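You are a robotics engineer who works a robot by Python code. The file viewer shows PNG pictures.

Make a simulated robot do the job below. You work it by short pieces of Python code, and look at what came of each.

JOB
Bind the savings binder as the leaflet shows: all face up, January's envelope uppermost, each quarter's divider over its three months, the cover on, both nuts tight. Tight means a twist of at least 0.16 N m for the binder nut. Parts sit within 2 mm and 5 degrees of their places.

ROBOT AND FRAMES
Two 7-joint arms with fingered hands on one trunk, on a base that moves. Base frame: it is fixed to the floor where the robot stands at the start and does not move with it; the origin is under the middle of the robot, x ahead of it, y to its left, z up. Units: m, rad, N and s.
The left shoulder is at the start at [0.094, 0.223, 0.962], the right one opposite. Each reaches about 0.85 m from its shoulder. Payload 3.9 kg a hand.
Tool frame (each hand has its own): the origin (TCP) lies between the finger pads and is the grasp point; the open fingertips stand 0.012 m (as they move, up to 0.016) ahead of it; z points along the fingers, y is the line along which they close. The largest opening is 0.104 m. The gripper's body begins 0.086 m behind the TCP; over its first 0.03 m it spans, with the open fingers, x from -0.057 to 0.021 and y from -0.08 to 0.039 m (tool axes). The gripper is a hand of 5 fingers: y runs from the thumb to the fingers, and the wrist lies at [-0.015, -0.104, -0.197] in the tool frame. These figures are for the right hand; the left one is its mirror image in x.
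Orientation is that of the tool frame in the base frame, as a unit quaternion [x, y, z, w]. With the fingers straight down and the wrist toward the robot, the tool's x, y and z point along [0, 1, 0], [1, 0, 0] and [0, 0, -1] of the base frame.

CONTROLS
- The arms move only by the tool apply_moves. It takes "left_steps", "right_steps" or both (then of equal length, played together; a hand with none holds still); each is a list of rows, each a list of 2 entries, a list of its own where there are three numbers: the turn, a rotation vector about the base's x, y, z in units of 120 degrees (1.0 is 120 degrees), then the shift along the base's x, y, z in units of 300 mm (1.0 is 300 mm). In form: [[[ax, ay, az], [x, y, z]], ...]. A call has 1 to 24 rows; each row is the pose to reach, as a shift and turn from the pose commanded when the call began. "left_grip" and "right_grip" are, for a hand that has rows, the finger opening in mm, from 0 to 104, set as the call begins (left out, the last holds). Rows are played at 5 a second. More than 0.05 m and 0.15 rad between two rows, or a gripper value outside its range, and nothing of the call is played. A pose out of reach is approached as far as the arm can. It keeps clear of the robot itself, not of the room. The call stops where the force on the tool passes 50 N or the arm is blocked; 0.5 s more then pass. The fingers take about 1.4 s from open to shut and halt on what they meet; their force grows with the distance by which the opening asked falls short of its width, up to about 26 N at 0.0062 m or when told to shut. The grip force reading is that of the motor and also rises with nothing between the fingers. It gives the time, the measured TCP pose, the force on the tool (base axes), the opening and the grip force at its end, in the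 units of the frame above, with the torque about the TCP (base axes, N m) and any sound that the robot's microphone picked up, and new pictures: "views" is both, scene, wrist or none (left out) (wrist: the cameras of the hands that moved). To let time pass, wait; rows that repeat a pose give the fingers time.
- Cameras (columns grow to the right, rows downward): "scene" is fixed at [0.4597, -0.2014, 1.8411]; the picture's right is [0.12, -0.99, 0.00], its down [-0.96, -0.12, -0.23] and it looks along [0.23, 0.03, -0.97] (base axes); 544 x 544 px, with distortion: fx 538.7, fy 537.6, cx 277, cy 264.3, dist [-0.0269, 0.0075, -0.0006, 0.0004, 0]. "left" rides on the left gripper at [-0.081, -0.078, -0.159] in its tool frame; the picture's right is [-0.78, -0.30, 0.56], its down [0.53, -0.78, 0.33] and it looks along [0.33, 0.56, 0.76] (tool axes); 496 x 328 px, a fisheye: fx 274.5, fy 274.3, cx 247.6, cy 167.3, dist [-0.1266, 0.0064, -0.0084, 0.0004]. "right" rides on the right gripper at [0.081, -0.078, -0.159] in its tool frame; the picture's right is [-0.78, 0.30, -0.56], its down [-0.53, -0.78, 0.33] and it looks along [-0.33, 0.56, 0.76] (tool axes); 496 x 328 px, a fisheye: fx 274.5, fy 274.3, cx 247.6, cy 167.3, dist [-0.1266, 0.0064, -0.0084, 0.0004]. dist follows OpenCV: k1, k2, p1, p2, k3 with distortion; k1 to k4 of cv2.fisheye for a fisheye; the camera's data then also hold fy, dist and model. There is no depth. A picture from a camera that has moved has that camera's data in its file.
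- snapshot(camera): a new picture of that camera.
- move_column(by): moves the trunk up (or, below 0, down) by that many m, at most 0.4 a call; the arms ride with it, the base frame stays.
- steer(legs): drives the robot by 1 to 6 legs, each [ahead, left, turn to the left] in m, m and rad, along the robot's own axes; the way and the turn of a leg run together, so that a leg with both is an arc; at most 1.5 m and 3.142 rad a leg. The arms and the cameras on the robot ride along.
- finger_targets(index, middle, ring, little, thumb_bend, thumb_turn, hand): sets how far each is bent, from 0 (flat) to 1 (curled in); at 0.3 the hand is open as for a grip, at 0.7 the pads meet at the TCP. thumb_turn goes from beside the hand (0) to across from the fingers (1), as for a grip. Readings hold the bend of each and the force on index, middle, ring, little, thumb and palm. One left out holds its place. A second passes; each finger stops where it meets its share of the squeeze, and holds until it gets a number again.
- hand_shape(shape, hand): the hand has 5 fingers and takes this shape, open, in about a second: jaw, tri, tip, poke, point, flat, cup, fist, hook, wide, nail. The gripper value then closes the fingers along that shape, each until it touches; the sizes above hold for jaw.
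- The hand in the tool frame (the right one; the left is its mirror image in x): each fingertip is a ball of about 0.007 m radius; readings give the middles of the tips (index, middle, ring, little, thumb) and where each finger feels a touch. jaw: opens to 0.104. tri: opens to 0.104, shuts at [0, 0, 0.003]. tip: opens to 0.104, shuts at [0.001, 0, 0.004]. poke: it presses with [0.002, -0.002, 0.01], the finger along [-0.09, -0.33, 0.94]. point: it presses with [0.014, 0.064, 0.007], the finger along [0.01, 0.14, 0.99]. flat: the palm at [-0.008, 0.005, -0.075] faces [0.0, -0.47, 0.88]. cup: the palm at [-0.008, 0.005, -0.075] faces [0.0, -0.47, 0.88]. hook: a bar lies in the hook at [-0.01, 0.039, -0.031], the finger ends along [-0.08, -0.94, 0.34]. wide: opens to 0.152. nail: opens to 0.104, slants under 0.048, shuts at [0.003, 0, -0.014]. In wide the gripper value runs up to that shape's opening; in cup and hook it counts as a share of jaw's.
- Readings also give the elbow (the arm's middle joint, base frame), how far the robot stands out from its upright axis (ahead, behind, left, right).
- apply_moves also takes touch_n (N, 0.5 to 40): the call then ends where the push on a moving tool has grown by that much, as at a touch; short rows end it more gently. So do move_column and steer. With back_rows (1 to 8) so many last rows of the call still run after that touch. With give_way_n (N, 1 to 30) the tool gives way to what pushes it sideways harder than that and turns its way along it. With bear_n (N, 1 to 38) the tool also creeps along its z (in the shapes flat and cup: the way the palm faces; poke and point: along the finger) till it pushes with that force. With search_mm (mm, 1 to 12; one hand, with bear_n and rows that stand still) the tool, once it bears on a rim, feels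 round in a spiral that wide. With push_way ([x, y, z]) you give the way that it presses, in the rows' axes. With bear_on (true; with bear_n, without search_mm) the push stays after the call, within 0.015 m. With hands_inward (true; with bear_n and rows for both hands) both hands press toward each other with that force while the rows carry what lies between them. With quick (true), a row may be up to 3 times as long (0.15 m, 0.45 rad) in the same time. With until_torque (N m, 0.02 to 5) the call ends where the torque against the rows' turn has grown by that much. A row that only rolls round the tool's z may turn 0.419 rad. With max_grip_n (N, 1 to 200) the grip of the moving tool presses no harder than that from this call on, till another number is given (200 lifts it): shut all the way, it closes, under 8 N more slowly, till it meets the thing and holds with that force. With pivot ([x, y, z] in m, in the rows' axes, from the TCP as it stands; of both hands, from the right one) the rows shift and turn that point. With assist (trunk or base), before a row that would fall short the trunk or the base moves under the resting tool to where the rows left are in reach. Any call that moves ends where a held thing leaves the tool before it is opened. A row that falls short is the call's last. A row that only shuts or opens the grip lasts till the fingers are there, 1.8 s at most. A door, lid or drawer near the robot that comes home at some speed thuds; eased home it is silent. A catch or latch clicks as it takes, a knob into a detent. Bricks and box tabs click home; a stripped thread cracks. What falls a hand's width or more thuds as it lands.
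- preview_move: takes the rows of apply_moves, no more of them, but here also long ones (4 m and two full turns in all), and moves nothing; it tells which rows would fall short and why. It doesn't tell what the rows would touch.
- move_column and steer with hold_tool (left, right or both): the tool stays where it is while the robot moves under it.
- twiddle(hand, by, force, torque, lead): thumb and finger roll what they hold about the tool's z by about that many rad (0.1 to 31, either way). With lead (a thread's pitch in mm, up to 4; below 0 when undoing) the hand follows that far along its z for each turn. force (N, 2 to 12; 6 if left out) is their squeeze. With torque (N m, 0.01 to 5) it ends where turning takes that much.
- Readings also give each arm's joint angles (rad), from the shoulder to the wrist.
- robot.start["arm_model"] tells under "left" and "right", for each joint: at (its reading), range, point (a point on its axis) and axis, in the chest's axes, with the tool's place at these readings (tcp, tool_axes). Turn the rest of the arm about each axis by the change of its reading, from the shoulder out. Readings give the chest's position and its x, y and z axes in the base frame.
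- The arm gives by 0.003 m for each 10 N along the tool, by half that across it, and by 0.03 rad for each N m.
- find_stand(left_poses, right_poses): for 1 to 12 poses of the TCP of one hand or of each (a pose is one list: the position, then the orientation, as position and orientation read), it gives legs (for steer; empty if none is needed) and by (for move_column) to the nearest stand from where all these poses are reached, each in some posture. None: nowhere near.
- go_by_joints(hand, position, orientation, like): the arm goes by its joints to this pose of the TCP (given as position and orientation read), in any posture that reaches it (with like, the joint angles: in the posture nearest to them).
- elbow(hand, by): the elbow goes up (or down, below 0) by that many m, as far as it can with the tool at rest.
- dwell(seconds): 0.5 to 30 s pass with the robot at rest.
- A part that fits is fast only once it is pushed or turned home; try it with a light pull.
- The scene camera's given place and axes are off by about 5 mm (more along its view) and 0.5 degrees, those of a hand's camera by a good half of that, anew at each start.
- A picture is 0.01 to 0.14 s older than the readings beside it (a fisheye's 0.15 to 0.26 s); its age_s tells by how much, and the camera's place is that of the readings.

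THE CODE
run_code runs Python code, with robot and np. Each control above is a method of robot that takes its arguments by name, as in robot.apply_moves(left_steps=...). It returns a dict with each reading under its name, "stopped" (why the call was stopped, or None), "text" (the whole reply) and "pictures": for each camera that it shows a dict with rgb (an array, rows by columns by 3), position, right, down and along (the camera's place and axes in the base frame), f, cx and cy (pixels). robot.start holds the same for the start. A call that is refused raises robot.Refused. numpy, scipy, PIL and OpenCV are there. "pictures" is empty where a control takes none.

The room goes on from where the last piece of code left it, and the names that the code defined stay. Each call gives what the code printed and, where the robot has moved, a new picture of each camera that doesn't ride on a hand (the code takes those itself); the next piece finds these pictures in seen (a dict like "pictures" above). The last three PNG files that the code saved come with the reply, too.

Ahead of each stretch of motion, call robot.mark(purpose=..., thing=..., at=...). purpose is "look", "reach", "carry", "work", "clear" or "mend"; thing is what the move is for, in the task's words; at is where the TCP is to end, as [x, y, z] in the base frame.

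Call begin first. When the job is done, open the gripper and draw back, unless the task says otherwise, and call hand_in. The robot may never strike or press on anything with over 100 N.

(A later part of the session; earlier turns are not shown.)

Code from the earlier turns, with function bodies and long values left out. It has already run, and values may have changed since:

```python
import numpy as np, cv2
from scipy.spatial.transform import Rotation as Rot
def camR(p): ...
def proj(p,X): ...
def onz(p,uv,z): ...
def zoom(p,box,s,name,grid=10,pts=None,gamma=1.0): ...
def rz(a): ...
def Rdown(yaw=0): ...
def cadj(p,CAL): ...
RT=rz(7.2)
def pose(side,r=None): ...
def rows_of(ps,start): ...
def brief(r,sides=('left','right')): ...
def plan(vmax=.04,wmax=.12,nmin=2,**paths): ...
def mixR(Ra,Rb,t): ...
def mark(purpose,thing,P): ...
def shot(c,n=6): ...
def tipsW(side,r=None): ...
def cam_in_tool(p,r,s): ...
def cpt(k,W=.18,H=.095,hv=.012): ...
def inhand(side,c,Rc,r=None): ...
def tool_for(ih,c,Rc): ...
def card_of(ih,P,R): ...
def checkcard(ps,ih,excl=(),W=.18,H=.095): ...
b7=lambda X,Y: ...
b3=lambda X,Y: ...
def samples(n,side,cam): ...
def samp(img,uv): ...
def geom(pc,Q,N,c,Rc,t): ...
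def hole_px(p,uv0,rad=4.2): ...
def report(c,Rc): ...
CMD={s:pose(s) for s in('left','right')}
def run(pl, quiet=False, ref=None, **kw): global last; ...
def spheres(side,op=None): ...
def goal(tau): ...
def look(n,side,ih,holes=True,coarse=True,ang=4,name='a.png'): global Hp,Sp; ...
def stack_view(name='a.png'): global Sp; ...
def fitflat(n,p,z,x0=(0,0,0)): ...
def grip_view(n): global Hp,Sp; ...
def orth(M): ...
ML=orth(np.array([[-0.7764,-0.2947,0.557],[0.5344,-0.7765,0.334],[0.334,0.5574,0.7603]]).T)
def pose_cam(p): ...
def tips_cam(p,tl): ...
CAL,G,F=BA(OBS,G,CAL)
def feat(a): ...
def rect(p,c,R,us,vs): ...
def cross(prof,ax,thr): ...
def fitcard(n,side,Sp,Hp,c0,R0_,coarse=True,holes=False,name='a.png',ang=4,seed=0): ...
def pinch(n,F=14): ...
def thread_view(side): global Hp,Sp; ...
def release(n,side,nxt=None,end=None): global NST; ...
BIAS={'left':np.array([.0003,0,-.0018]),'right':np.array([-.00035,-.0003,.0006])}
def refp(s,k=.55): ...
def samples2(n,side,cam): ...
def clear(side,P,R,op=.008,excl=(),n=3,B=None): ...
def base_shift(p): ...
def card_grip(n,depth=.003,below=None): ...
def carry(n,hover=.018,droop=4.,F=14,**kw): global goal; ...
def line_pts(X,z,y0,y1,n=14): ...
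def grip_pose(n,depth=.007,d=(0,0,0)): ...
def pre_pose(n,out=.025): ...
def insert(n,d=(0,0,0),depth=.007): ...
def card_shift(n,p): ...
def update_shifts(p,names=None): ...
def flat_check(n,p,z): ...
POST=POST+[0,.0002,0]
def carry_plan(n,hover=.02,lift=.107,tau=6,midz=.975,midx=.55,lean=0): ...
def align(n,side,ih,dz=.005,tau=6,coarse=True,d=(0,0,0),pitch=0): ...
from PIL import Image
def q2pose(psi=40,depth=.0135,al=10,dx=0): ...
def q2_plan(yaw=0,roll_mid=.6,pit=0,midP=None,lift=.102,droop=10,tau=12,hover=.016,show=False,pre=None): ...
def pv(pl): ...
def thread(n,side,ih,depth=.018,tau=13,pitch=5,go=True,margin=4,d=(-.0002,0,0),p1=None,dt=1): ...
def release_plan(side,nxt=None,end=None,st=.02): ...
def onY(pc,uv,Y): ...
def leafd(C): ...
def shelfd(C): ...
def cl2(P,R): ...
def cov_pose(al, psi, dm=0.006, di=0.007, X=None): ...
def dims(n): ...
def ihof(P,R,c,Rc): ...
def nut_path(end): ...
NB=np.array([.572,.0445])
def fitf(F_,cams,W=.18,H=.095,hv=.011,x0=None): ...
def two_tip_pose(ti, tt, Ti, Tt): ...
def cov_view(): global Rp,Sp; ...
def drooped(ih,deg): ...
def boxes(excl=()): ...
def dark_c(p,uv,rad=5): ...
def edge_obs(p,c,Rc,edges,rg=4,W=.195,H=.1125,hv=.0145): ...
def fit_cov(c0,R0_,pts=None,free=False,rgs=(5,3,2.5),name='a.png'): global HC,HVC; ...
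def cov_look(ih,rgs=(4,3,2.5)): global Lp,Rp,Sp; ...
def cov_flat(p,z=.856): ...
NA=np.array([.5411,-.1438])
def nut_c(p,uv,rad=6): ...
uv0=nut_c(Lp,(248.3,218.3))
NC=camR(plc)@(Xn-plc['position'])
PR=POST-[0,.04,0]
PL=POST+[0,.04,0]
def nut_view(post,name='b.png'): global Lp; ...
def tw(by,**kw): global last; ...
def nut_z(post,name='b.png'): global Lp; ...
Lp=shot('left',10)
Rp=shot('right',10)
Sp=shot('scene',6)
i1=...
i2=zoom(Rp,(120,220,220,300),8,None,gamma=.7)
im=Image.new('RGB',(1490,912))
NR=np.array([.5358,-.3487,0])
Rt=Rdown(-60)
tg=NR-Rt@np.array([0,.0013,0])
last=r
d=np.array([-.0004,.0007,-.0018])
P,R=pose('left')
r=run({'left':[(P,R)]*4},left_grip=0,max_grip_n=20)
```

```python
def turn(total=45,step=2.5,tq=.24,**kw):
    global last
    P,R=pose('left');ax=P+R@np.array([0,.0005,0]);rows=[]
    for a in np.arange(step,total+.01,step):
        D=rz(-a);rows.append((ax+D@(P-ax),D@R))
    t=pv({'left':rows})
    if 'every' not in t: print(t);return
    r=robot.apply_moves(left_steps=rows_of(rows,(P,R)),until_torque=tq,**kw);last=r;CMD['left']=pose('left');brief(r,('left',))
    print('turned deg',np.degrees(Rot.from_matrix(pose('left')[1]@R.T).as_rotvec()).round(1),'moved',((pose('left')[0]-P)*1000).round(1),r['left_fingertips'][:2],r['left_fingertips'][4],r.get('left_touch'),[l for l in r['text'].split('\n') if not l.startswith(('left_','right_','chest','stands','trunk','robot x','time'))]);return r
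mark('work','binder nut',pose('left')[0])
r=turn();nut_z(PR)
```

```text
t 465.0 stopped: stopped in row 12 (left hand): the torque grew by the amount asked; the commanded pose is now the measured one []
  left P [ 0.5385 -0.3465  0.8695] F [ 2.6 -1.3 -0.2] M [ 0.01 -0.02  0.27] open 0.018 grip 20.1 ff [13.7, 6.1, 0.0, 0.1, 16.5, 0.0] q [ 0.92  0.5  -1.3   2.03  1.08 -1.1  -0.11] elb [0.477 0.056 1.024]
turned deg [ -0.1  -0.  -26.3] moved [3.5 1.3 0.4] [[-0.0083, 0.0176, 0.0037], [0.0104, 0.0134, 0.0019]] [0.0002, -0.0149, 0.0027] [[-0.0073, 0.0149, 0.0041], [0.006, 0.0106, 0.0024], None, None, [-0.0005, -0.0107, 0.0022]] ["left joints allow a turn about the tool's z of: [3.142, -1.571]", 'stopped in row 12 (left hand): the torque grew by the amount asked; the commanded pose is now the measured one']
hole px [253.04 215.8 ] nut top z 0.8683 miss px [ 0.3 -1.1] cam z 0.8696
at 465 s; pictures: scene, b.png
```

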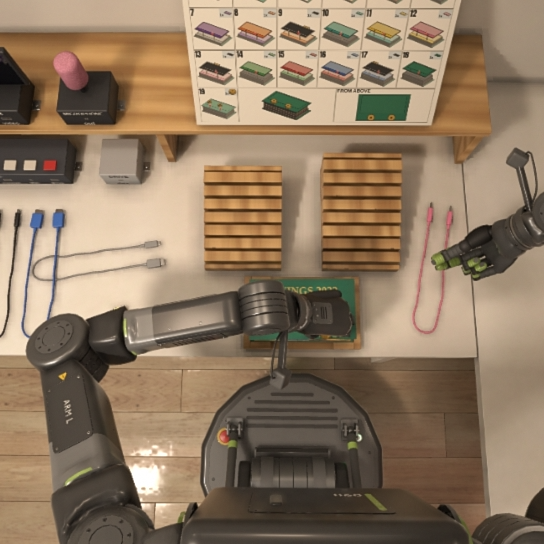

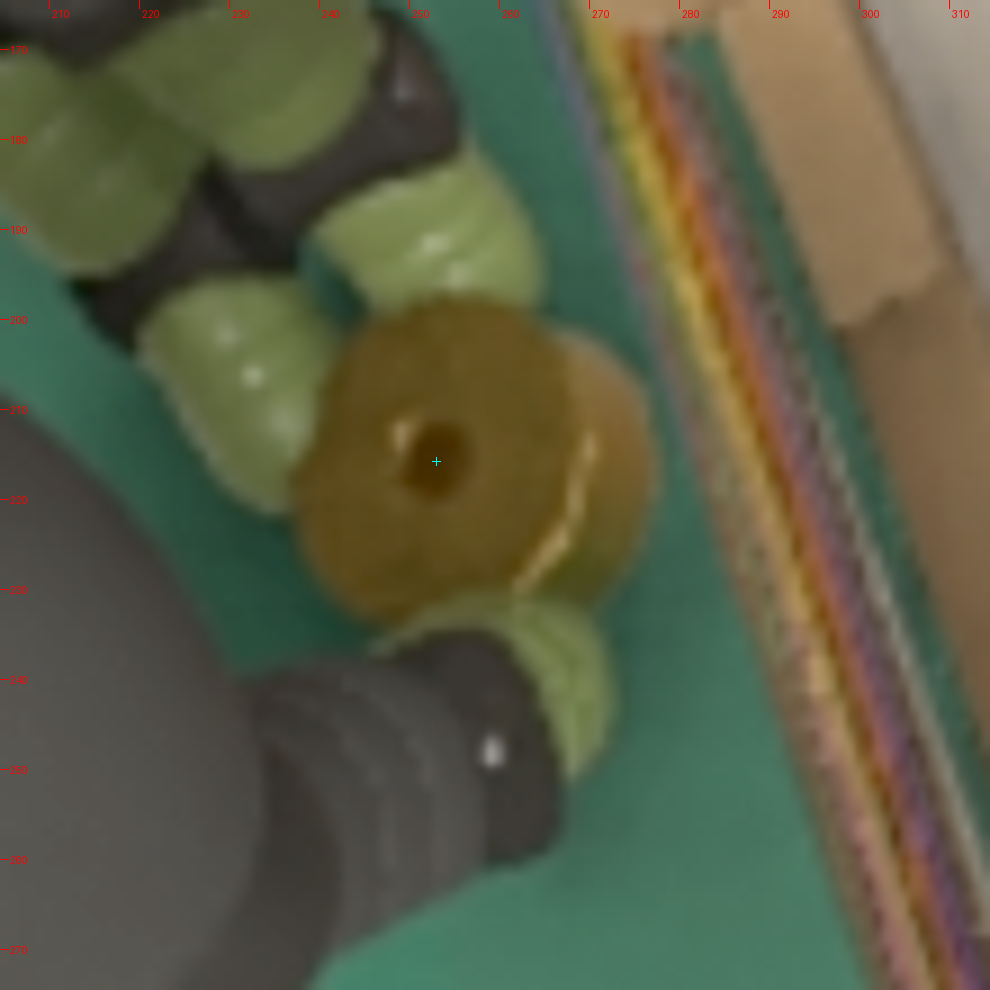

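```python
import inspect
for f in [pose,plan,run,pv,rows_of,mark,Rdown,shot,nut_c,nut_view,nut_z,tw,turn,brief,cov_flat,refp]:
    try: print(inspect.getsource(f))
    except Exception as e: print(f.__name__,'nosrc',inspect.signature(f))
print(pose('left')); print(POST,PL,PR,NB)
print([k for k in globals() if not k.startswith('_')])
```

```text
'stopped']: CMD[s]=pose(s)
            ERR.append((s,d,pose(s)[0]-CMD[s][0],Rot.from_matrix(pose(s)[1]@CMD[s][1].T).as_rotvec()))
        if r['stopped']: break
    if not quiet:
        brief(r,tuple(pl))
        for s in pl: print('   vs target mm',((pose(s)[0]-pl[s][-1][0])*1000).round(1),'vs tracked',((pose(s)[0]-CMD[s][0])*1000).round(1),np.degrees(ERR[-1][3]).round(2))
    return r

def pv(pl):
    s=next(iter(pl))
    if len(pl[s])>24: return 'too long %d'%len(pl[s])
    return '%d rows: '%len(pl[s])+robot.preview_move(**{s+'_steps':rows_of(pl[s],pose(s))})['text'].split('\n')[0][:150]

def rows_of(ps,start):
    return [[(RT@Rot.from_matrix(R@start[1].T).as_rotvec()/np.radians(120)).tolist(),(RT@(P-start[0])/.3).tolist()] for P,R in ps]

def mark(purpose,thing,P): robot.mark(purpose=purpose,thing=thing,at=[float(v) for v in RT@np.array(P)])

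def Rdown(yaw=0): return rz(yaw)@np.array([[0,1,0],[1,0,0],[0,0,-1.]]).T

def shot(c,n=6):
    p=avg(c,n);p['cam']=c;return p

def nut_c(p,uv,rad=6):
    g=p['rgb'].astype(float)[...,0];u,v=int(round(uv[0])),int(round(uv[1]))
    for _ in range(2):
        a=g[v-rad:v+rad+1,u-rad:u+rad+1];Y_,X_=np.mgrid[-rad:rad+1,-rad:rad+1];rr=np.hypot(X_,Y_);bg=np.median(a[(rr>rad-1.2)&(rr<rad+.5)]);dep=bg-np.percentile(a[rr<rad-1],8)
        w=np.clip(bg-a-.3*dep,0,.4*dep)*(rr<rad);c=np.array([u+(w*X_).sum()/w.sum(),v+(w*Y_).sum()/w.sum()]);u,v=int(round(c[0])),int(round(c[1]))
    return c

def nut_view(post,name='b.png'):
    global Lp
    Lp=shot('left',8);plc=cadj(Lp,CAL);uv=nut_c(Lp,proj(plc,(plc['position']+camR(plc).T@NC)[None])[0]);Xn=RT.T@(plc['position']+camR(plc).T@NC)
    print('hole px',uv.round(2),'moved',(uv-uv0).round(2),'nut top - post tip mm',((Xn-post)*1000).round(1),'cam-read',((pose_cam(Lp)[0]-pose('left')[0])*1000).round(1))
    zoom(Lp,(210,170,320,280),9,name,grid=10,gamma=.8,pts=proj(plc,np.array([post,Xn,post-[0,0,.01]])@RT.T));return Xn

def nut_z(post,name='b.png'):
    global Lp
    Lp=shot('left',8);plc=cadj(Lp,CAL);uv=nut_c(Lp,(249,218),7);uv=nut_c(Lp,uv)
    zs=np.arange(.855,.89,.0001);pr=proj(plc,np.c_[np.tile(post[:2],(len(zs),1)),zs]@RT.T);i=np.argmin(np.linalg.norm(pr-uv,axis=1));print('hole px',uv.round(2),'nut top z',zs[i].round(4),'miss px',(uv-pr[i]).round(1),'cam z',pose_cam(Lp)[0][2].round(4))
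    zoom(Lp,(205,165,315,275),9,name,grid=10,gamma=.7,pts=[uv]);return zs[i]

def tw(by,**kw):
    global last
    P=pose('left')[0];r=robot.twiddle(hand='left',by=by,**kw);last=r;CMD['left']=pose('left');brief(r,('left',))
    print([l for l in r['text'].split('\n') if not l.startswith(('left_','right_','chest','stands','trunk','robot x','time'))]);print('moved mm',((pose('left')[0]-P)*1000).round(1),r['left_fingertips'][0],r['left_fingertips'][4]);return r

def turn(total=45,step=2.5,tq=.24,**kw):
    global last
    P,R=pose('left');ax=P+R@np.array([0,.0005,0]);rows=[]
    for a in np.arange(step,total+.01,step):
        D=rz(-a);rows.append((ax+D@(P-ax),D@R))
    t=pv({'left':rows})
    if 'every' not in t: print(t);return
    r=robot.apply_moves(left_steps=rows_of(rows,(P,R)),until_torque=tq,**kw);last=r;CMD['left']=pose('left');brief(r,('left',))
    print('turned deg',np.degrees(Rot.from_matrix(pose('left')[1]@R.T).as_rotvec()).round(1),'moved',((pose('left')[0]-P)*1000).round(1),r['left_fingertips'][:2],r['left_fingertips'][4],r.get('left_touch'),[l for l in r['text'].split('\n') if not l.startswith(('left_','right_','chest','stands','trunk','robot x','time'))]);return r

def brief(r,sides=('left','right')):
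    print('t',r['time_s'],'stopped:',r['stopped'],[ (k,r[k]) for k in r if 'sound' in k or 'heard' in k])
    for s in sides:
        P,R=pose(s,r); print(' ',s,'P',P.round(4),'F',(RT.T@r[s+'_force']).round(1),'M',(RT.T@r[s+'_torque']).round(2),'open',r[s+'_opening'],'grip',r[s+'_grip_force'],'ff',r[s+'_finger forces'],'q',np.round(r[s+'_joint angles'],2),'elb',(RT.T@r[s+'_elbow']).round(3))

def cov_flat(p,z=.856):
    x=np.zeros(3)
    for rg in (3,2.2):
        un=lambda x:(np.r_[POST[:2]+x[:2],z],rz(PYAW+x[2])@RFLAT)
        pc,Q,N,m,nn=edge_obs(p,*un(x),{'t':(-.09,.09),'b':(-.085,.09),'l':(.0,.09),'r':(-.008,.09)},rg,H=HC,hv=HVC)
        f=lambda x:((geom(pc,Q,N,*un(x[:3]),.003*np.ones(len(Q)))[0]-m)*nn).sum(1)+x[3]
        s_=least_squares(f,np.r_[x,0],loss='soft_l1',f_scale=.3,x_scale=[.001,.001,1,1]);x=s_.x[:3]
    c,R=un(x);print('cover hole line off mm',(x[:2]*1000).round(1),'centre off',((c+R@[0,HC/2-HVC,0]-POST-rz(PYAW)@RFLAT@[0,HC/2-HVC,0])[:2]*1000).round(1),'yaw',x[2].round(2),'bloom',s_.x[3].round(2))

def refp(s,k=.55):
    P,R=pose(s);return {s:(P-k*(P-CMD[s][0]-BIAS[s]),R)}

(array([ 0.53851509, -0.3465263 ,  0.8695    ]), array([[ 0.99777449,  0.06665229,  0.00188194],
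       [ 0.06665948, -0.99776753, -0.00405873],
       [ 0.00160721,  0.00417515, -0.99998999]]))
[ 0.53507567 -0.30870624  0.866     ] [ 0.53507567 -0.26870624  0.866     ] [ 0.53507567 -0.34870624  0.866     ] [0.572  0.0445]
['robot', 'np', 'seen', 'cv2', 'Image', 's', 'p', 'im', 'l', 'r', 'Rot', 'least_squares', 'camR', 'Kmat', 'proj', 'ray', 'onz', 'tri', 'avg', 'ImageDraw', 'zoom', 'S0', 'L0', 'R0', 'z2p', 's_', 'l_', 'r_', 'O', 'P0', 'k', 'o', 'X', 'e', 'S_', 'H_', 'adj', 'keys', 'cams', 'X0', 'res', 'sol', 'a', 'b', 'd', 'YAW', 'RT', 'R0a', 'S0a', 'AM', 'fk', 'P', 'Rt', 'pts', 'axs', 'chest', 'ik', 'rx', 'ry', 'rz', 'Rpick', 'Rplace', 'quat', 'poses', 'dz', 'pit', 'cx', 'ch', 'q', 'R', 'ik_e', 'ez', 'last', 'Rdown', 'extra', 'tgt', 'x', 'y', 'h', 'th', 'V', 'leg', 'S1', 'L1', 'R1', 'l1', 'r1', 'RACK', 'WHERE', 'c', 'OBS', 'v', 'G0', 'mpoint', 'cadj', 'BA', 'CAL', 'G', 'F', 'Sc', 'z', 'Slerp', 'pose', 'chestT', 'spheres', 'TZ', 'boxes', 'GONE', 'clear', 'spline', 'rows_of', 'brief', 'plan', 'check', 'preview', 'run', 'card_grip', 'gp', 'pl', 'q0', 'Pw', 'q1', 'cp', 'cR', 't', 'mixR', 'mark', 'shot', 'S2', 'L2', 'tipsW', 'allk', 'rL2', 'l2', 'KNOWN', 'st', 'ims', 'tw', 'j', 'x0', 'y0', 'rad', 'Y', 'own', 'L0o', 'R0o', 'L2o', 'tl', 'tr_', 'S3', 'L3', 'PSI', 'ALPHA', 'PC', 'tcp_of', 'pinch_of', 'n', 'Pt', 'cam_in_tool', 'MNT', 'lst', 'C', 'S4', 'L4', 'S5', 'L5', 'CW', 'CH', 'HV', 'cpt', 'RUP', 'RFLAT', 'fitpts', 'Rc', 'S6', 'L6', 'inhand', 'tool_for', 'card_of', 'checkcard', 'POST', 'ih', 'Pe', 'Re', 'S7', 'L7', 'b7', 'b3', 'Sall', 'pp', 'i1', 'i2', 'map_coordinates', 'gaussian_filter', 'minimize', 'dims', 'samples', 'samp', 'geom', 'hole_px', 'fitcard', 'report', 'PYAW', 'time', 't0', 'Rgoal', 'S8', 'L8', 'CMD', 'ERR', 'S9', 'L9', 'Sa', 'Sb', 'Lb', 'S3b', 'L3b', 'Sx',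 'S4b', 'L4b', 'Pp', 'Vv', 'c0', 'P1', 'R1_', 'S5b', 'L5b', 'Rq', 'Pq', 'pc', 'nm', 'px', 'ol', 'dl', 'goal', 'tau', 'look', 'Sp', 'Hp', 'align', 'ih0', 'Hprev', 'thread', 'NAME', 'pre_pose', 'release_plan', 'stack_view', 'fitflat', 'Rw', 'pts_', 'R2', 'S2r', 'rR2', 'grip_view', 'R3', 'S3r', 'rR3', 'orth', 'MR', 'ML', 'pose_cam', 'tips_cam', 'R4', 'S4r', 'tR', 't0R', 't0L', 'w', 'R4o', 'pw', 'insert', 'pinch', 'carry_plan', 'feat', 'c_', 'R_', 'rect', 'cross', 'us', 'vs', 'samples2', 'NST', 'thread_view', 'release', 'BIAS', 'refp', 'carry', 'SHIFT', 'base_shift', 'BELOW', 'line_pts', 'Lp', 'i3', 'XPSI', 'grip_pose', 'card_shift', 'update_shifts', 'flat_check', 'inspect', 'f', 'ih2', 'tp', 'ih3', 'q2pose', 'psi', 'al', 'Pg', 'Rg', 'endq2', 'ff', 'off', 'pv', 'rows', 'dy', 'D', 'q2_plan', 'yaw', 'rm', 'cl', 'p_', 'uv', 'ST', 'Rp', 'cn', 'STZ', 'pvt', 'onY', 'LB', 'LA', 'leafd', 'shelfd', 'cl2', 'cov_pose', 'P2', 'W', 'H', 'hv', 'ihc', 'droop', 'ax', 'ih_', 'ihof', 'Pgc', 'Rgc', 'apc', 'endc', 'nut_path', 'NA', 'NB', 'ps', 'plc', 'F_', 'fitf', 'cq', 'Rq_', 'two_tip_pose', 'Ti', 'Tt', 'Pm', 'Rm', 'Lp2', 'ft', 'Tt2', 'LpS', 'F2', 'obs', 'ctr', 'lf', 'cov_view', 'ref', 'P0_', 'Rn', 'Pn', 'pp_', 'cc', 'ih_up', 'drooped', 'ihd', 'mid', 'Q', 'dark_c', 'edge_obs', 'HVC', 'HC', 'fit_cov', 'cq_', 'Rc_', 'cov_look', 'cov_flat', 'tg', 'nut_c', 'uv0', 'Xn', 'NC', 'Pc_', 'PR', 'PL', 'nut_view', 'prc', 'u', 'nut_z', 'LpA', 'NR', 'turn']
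at 465 s; pictures: none, as the robot has not moved
```

```python
print(NA,NB,NC,uv0,BIAS,CMD)
Sp=shot('scene');Image.fromarray(Sp['rgb'].astype(np.uint8)).resize((1088,1088),Image.LANCZOS).save('a.png')
Lp=shot('left');Image.fromarray(Lp['rgb'].astype(np.uint8)).resize((992,656),Image.LANCZOS).save('b.png')
```

```text
[ 0.5411 -0.1438] [0.572  0.0445] [0.00051221 0.03514526 0.18433778] [248.37392692 218.75362862] {'left': array([-0.0008,  0.    , -0.002 ]), 'right': array([-0.00035, -0.0003 ,  0.0006 ])} {'left': (array([ 0.53851509, -0.3465263 ,  0.8695    ]), array([[ 0.99777449,  0.06665229,  0.00188194],
       [ 0.06665948, -0.99776753, -0.00405873],
       [ 0.00160721,  0.00417515, -0.99998999]])), 'right': (array([ 0.64598675, -0.53796296,  0.94946659]), array([[ 0.94176257,  0.12839151, -0.31080362],
       [ 0.33573237, -0.41163759,  0.84725337],
       [-0.01915831, -0.90225834, -0.43077006]]))}
at 465 s; pictures: a.png, b.png
```

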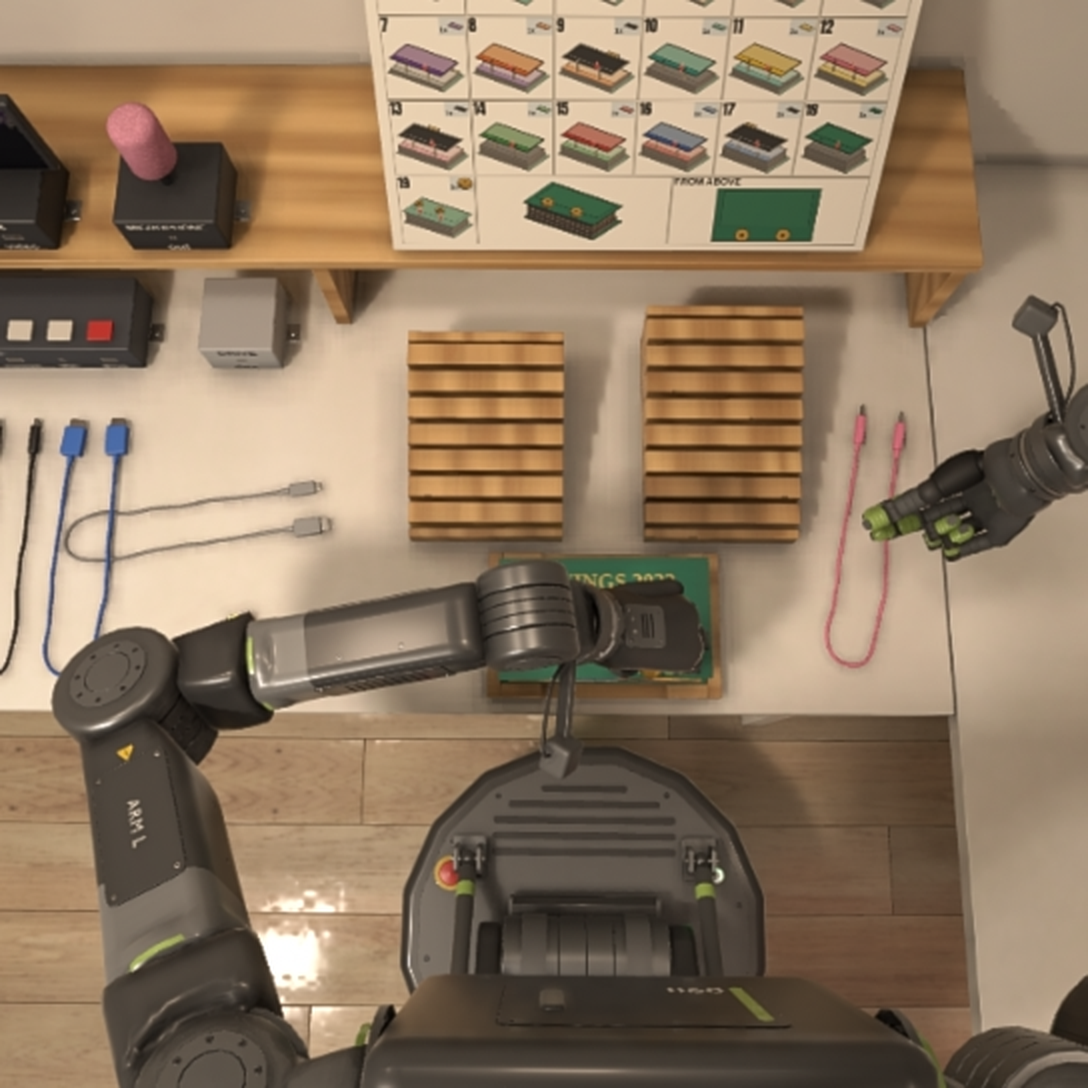

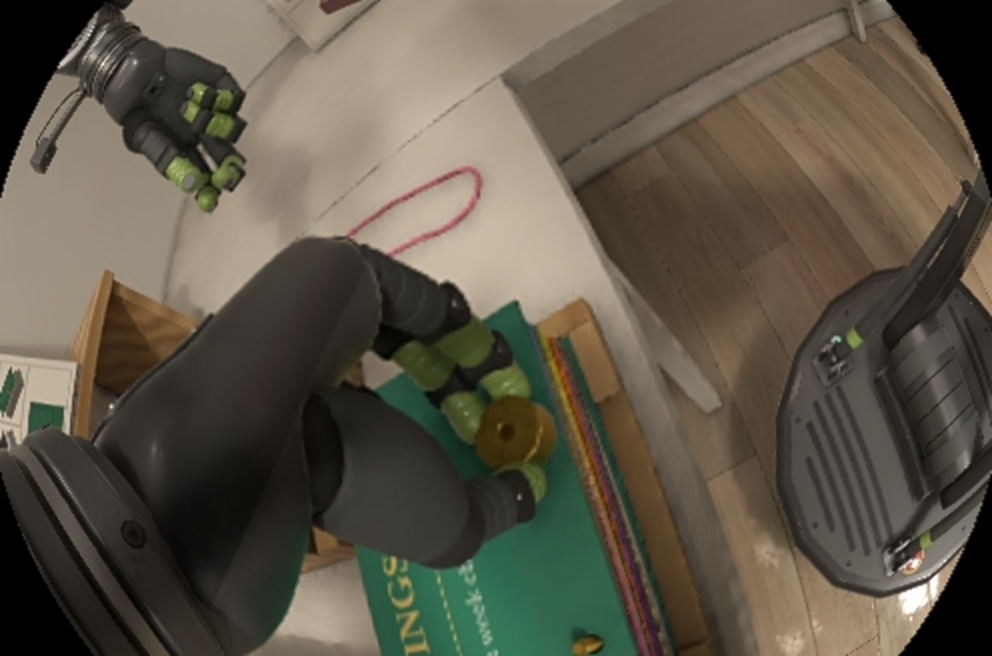

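```python
P,R=pose('left');Rt=Rdown(-25);Pt=np.r_[NB,.858]
mark('clear','right binder nut',P+[0,0,.027])
rel={'left':[(P,R)]*3+[(P+[0,0,.004],R),(P+[0,0,.014],R),(P+[0,0,.026],R)]}
print(pv(rel))
r=run(rel,left_grip=38,max_grip_n=20)
P,R=pose('left')
pl=plan(vmax=.035,wmax=.13,left=[(P+[.003,.05,.006],mixR(R,Rt,.2)),(np.array([.556,-.15,.897]),mixR(R,Rt,.7)),(np.array([.57,.0,.875]),Rt),(Pt,Rt)])
print(pv(pl))
Lp=shot('left');Image.fromarray(Lp['rgb'].astype(np.uint8)).resize((992,656),Image.LANCZOS).save('b.png')
```

```text
6 rows: every row is in reach
t 467.5 stopped: None []
  left P [ 0.5366 -0.3476  0.8957] F [-0.8  0.3  0.2] M [ 0.01 -0.02  0.02] open 0.039 grip 0.1 ff [0.0, 0.0, 0.0, 0.0, 0.0, 0.0] q [ 0.97  0.49 -1.27  2.07  1.12 -1.15 -0.08] elb [0.487 0.055 1.034]
   vs target mm [-1.9 -1.1  0.2] vs tracked [-1.9 -1.1  0.2] [ 0.    0.11 -0.47]
12 rows: every row is in reach
at 468 s; pictures: scene, b.png
```

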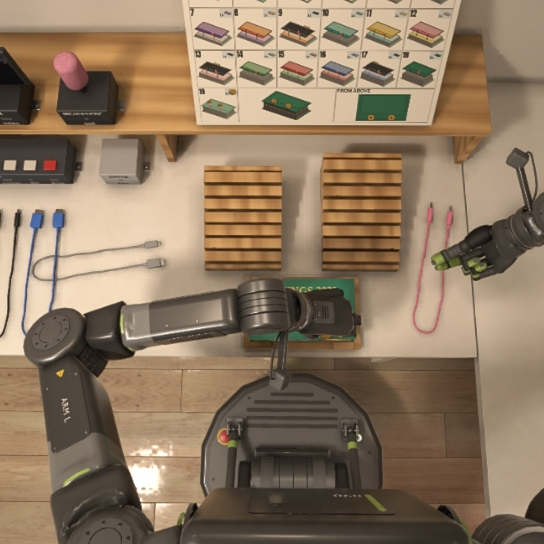

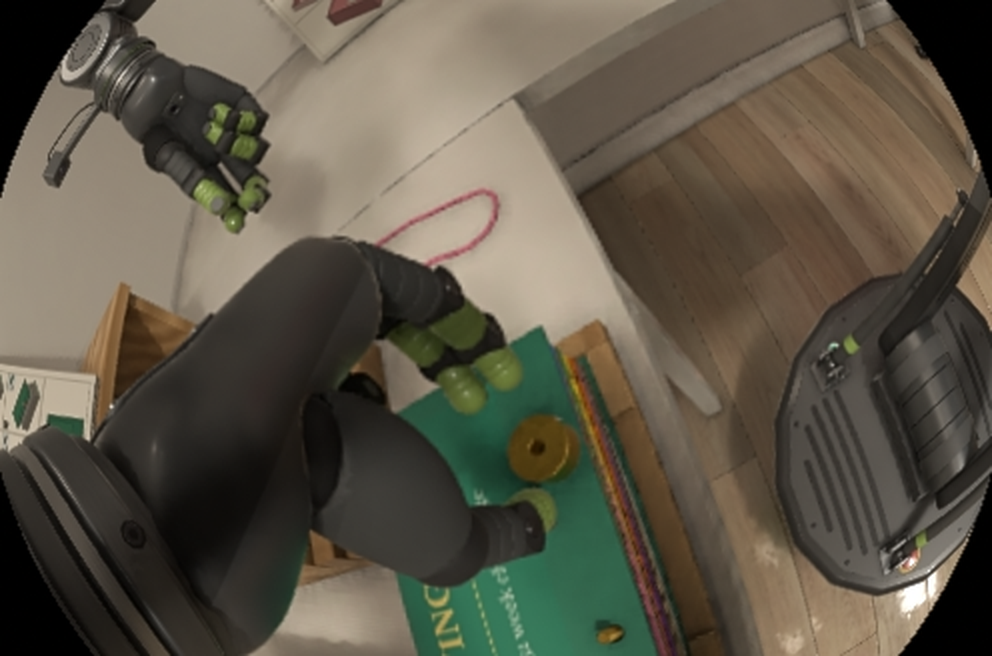

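```python
mark('reach','second binder nut',np.r_[NB,.8136])
r=run(pl)
r=robot.hand_shape(shape='tip',hand='left');last=r;brief(r,('left',))
Lp=shot('left',8);plc=cadj(Lp,CAL)
uvp=proj(plc,(RT@np.r_[NB,.8142])[None])[0];print(uvp)
zoom(Lp,(200,150,330,280),8,'b.png',grid=10,gamma=.8,pts=[uvp])
Sp=shot('scene');cov_flat(Sp);zoom(Sp,(230,260,380,370),7,'a.png')
```

```text
t 471.1 stopped: None []
  left P [0.5721 0.0439 0.86  ] F [-0.2  0.2 -0.3] M [-0.   -0.02  0.01] open 0.039 grip 0.1 ff [0.1, 0.1, 0.0, 0.1, 0.0, 0.1] q [ 0.48  1.6  -1.02  2.15  0.99 -0.48  0.4 ] elb [0.259 0.248 1.197]
   vs target mm [ 0.1 -0.6  2. ] vs tracked [-1.8 -1.6  2.2] [ 0.16  0.07 -0.65]
t 472.0 stopped: None []
  left P [0.5717 0.0442 0.8599] F [-0.5  0.2 -0.5] M [-0.01  0.02  0.  ] open 0.0982 grip 0.1 ff [0.0, 0.0, 0.1, 0.0, 0.0, 0.0] q [ 0.48  1.6  -1.02  2.15  0.99 -0.48  0.4 ] elb [0.259 0.248 1.197]
[281.19478253 229.5663115 ]
cover hole line off mm [-0.1  0.7] centre off [-0.1  1.2] yaw 0.64 bloom -0.15
at 472 s; pictures: scene, b.png, a.png
```

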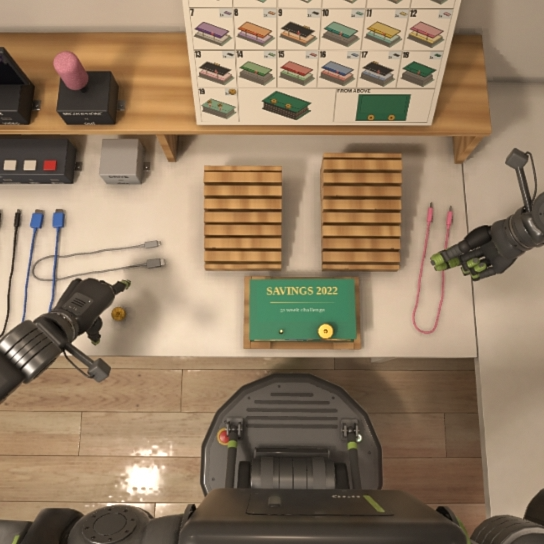

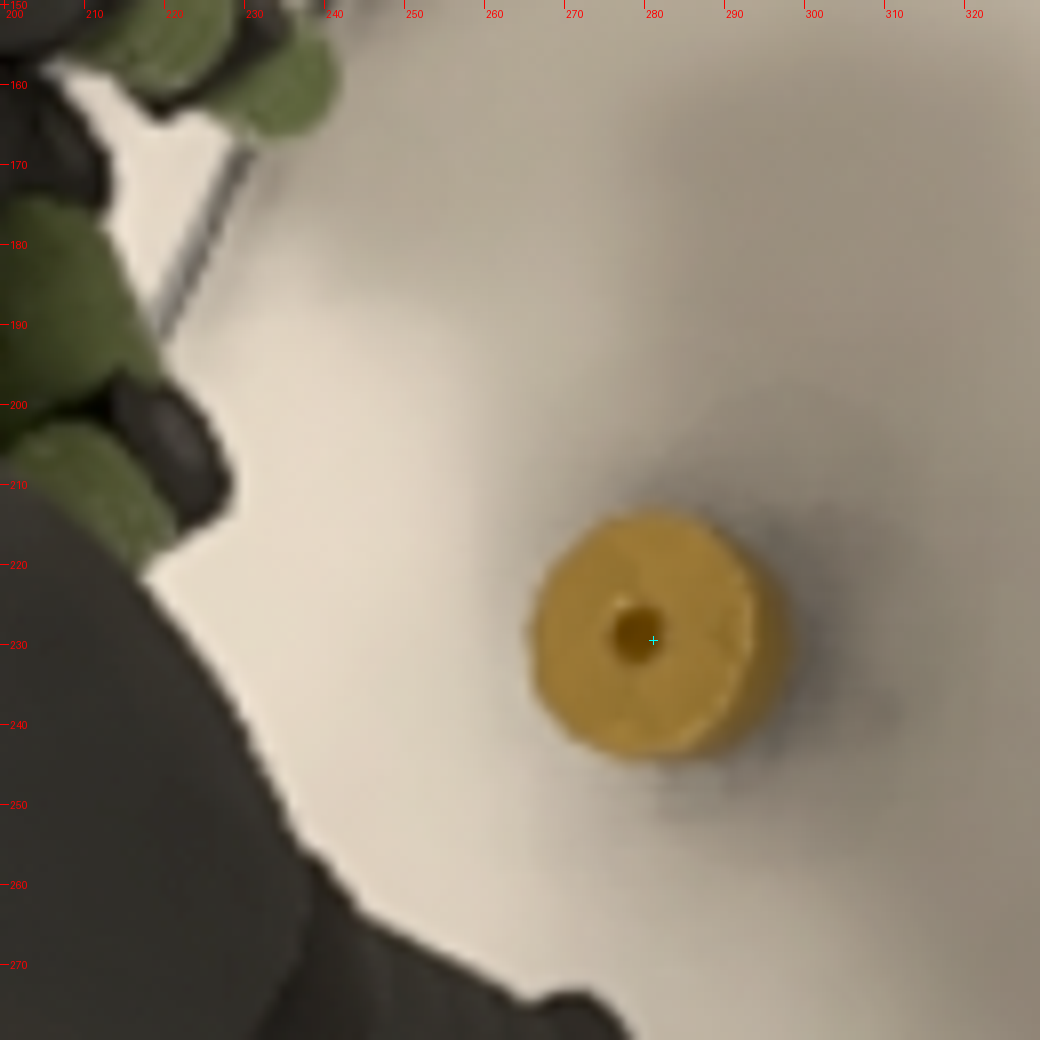

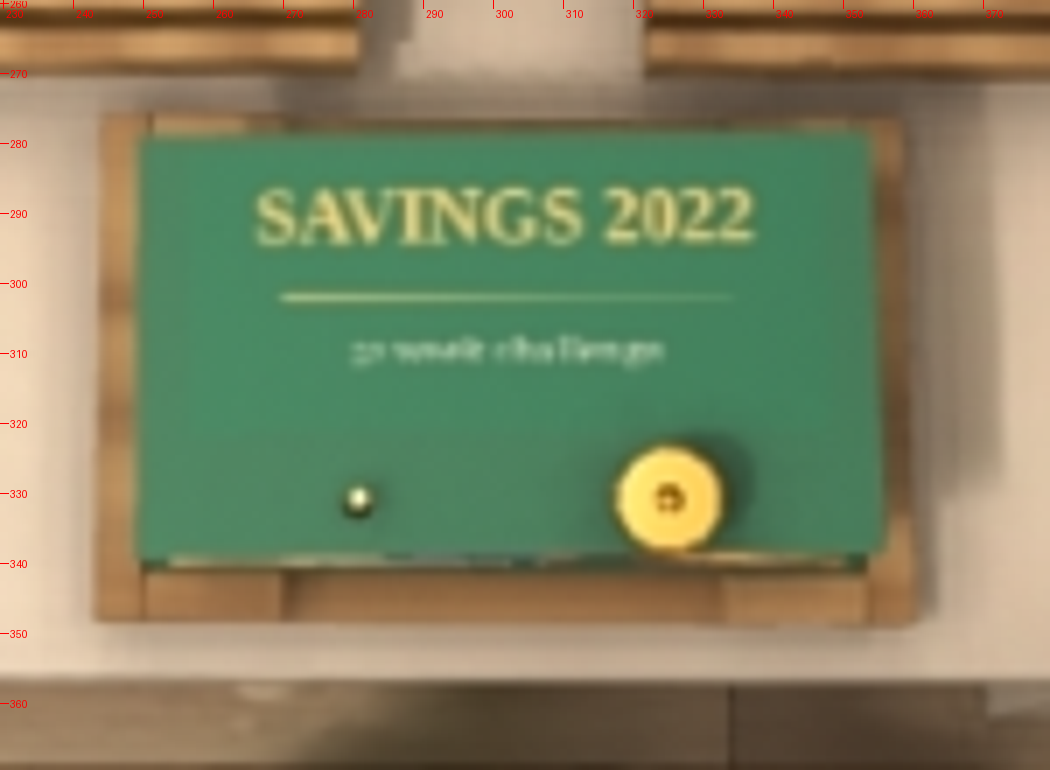

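```python
uv=nut_c(Lp,(279,229),7);print(uv)
X=RT.T@np.array(onz(plc,uv,.8142)).ravel();print(X, 'cam-read',((pose_cam(Lp)[0]-pose('left')[0])*1000).round(1))
print(last['left_fingertips'])
print(NA, RT.T@(plc['position']+camR(plc).T@NC)-pose('left')[0], pose('left')[1].T@(RT.T@(plc['position']+camR(plc).T@NC)-pose('left')[0]))
```

```text
[279.30390738 228.92426435]
[0.57377622 0.04515636 0.8142    ] cam-read [-0.6  1.   0.7]
[[-0.001, 0.0594, 0.0026], [0.009, -0.0043, -0.0435], [0.0253, -0.0065, -0.0556], [0.0359, -0.0075, -0.0619], [0.0, -0.059, 0.0016]]
[ 0.5411 -0.1438] [0.00148492 0.00045544 0.00142229] [ 0.00104635  0.00115006 -0.00142051]
at 472 s; pictures: none, as the robot has not moved
```

```python
NB=np.array([.5735,.0447]);P,R=pose('left');Rt=Rdown(-25)
pl={'left':[(np.r_[P[:2]+(NB-P[:2])*k,z],Rt) for k,z in ((.3,.857),(.6,.852),(.9,.845),(1,.837),(1,.830),(1,.825),(1,.8225))]}
r=run(pl,left_grip=38,max_grip_n=9)
Lp=shot('left',8);plc=cadj(Lp,CAL);uv=nut_c(Lp,proj(plc,(RT@np.r_[NB,.8142])[None])[0],7)
X=RT.T@np.array(onz(plc,uv,.8142)).ravel();print(X,'cam-read',((pose_cam(Lp)[0]-pose('left')[0])*1000).round(1));print(r['left_fingertips']);print((tipsW('left')@RT).round(4))
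zoom(Lp,(200,160,320,280),8,'b.png',grid=10,gamma=.8,pts=[uv])
```

```text
t 474.5 stopped: None []
  left P [0.5744 0.0456 0.8212] F [0.6 0.7 0.3] M [-0.01  0.03 -0.01] open 0.0378 grip 0.1 ff [0.0, 0.0, 0.0, 0.1, 0.1, 0.0] q [ 0.44  1.52 -1.06  2.06  0.89 -0.42  0.44] elb [0.27  0.242 1.178]
   vs target mm [ 0.9  0.9 -1.3] vs tracked [-1.3 -0.5  0.8] [-0.2  0.  -0.5]
[0.57165064 0.04607432 0.8142    ] cam-read [-2.   0.5 -0.8]
[[0.0002, 0.0255, 0.0043], [0.009, -0.0033, -0.0473], [0.0253, -0.0065, -0.0556], [0.0362, -0.0083, -0.0607], [-0.0002, -0.0282, 0.0026]]
[[0.5976 0.0349 0.817 ]
 [0.5752 0.0554 0.8684]
 [0.5792 0.0716 0.8766]
 [0.5822 0.0823 0.8817]
 [0.5488 0.0573 0.8185]]
at 475 s; pictures: scene, b.png
```

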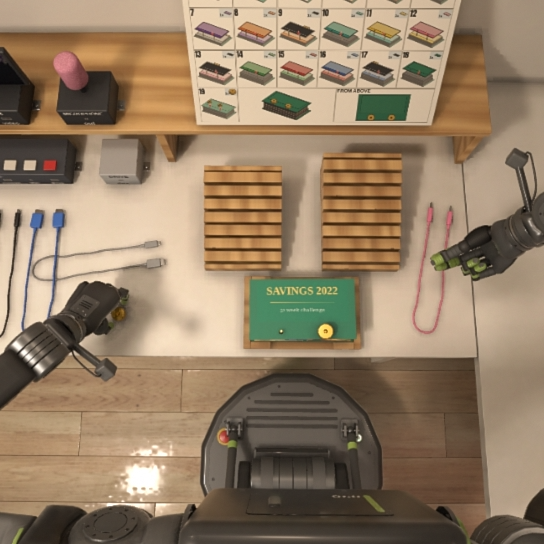

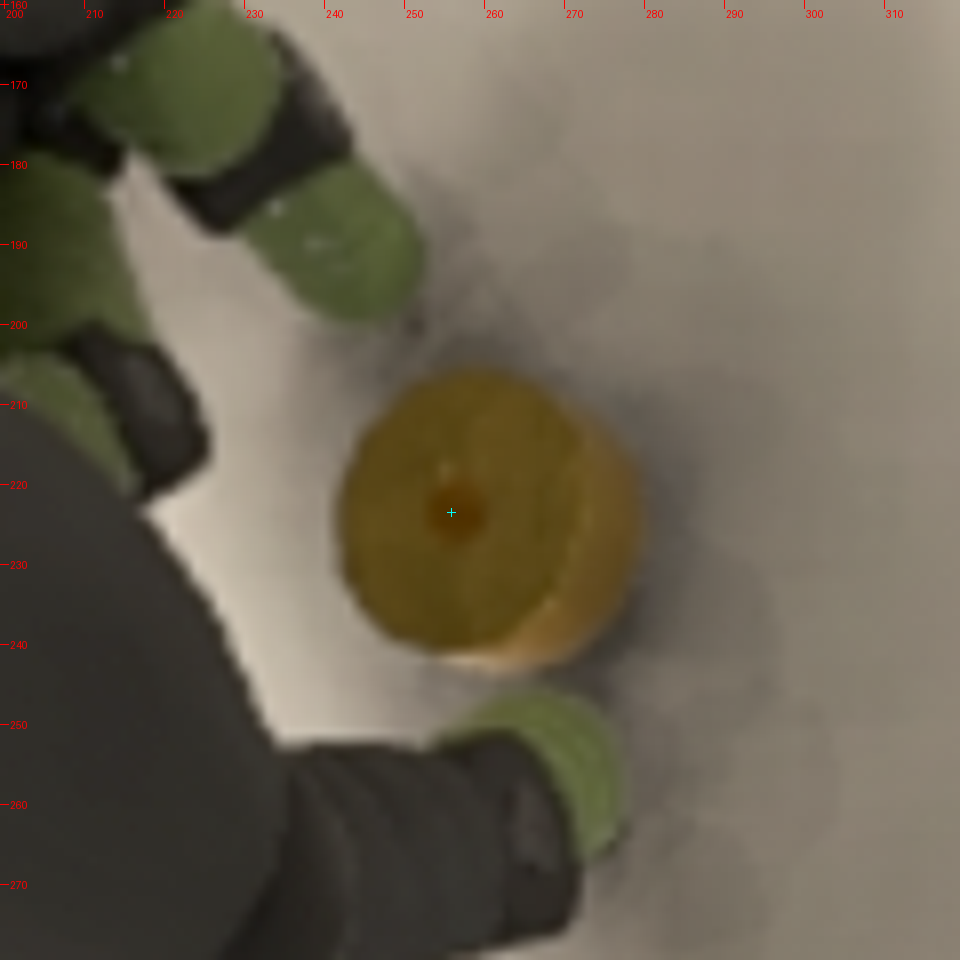

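```python
P,R=pose('left')
pl={'left':[(P+[0,0,-d],R) for d in (.003,.0055,.0072,.0078)]}
r=run(pl,touch_n=2.5)
P,R=pose('left');print(P)
if not r['stopped'] and abs(P[2]-.8136)<.001:
    r=run({'left':[(P,R)]*5},left_grip=0,max_grip_n=9);print(r['left_fingertips'],r.get('left_touch'))
Lp=shot('left',8);plc=cadj(Lp,CAL);uv=nut_c(Lp,(249,219),7);print(uv)
zoom(Lp,(200,160,320,280),8,'b.png',grid=10,gamma=.8,pts=[uv])
```

```text
t 475.6 stopped: None []
  left P [0.5736 0.0459 0.8141] F [-0.1  0.4 -0.5] M [ 0.01  0.04 -0.01] open 0.0378 grip 0.1 ff [0.0, 0.1, 0.0, 0.0, 0.0, 0.0] q [ 0.43  1.51 -1.06  2.05  0.87 -0.41  0.44] elb [0.271 0.243 1.173]
   vs target mm [-0.9  0.3  0.7] vs tracked [-2.1 -0.2  1.5] [-0.2  0.  -0.5]
[0.57357233 0.04587406 0.8141    ]
t 477.4 stopped: None []
  left P [0.5735 0.0458 0.8142] F [-0.1 -0.4  0.5] M [-0.   -0.03  0.04] open 0.0194 grip 4.0 ff [4.0, 0.0, 0.0, 0.0, 4.1, 0.1] q [ 0.43  1.51 -1.06  2.05  0.87 -0.41  0.44] elb [0.271 0.243 1.173]
   vs target mm [-0.1 -0.1  0.1] vs tracked [-2.2 -0.3  1.6] [-0.2  0.  -0.5]
[[0.0003, 0.0175, 0.0048], [0.0089, -0.0031, -0.0559], [0.0248, -0.0071, -0.0625], [0.0365, -0.0063, -0.0674], [-0.0002, -0.0188, 0.0034]] [[-0.0018, 0.0128, 0.0043], None, None, None, [-0.0018, -0.0132, 0.0025]]
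[251.5439528  217.99882006]
at 477 s; pictures: scene, b.png
```

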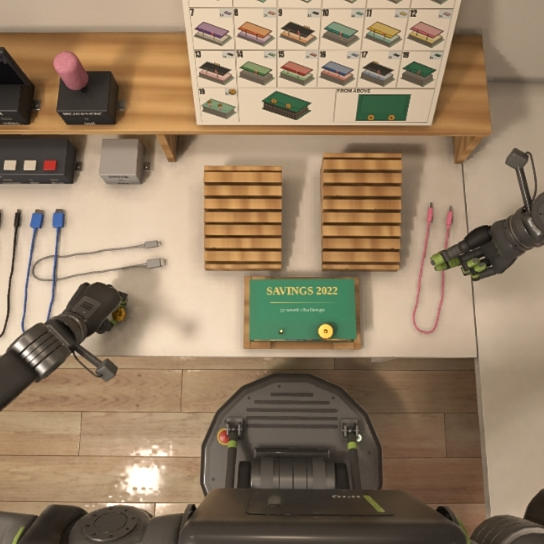

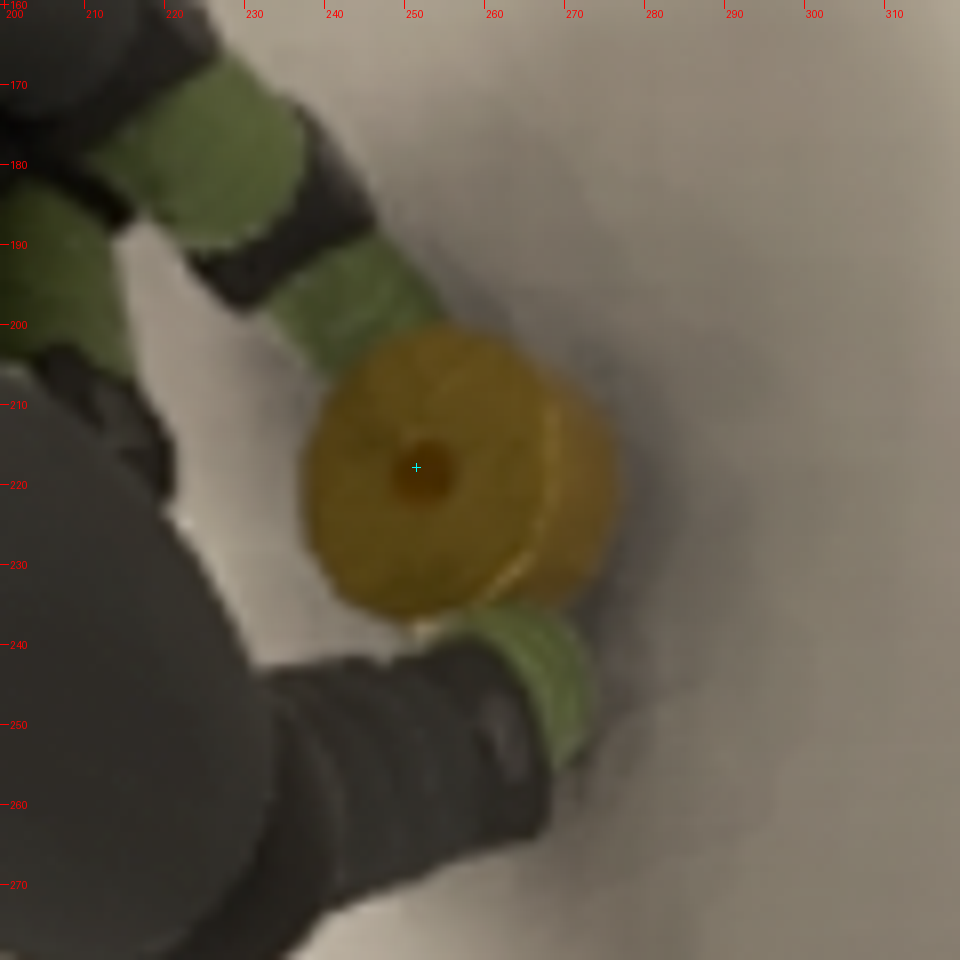

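```python
print(ML)
Pc_,Rc_=pose_cam(Lp)
for uvx in (uv0,(252.5,218.3)):
  for zt in (-.001,0,.001):
    X=RT.T@np.array(onz(plc,np.array(uvx),Pc_[2]-zt)).ravel();print(uvx,zt,(Rc_.T@(X-Pc_)*1000).round(1))
tp=np.array(last['left_fingertips'])[[0,4]]
W=(Pc_+tp@Rc_.T)
zoom(Lp,(220,180,300,265),11,'b.png',grid=10,gamma=.7,pts=proj(plc,np.r_[W,[W.mean(0)],[W.mean(0)+[0,0,.004]]]@RT.T))
```

```text
[[-0.77641554  0.53442705  0.33401594]
 [-0.29470262 -0.77636071  0.55714847]
 [ 0.55707206  0.33414336  0.76027556]]
[248.37392692 218.75362862] -0.001 [ 0.3  2.  -1. ]
[248.37392692 218.75362862] 0 [0.8 2.5 0. ]
[248.37392692 218.75362862] 0.001 [1.3 3.  1. ]
(252.5, 218.3) -0.001 [-2.8  0.7 -1. ]
(252.5, 218.3) 0 [-2.3  1.2  0. ]
(252.5, 218.3) 0.001 [-1.8  1.7  1. ]
at 477 s; pictures: b.png
```

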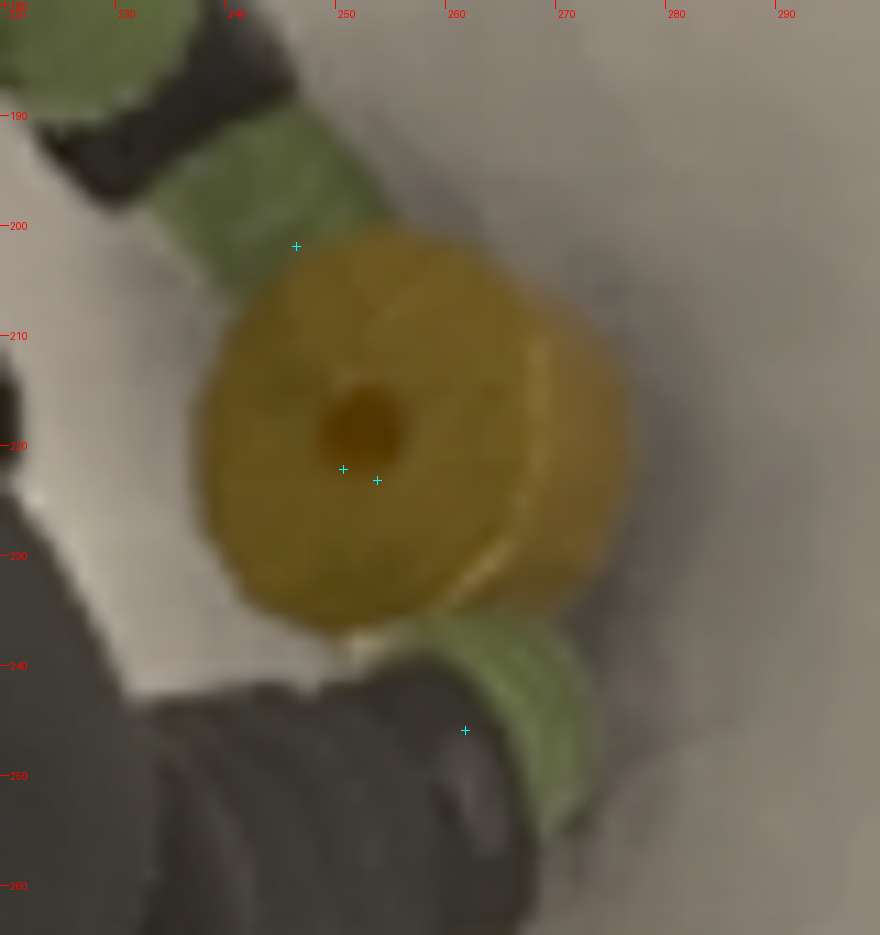

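```python
P,R=pose('left')
mark('carry','second binder nut',PL+[0,0,.007])
r=run({'left':[(P,R)]*3+[(P+[0,0,.002],R),(P+[0,0,.007],R),(P+[0,0,.016],R)]},left_grip=0,max_grip_n=9);print(r['left_fingertips'],r.get('left_touch'))
Lp=shot('left',8);plc=cadj(Lp,CAL);uv=nut_c(Lp,(252,218),7);print(uv)
zoom(Lp,(200,160,320,280),8,'b.png',grid=10,gamma=.8,pts=[uv])
P,R=pose('left');Rt=Rdown(-45);Pt=np.r_[.5358,-.2687,.888]
pl=plan(vmax=.03,wmax=.13,left=[(P+[0,-.025,.03],mixR(R,Rt,.1)),(np.array([.56,-.12,.893]),mixR(R,Rt,.55)),(np.array([.54,-.235,.895]),Rt),(Pt,Rt)]);print(pv(pl))
```

```text
t 479.0 stopped: None []
  left P [0.5729 0.0462 0.8299] F [ 0.2 -0.3 -0.8] M [0.01 0.04 0.02] open 0.0193 grip 4.1 ff [4.2, 0.0, 0.0, 0.0, 4.0, 0.1] q [ 0.44  1.54 -1.05  2.08  0.92 -0.43  0.43] elb [0.266 0.246 1.188]
   vs target mm [-0.6  0.4 -0.3] vs tracked [-2.8  0.1  1.3] [-0.14 -0.1  -0.5 ]
[[0.0003, 0.0175, 0.0048], [0.0089, -0.0031, -0.0559], [0.0248, -0.0071, -0.0625], [0.0365, -0.0063, -0.0674], [-0.0002, -0.0188, 0.0034]] [[-0.0021, 0.0131, 0.0043], None, None, None, [-0.0017, -0.0127, 0.0025]]
[250.22217047 217.48998603]
12 rows: every row is in reach
at 479 s; pictures: scene, b.png
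```

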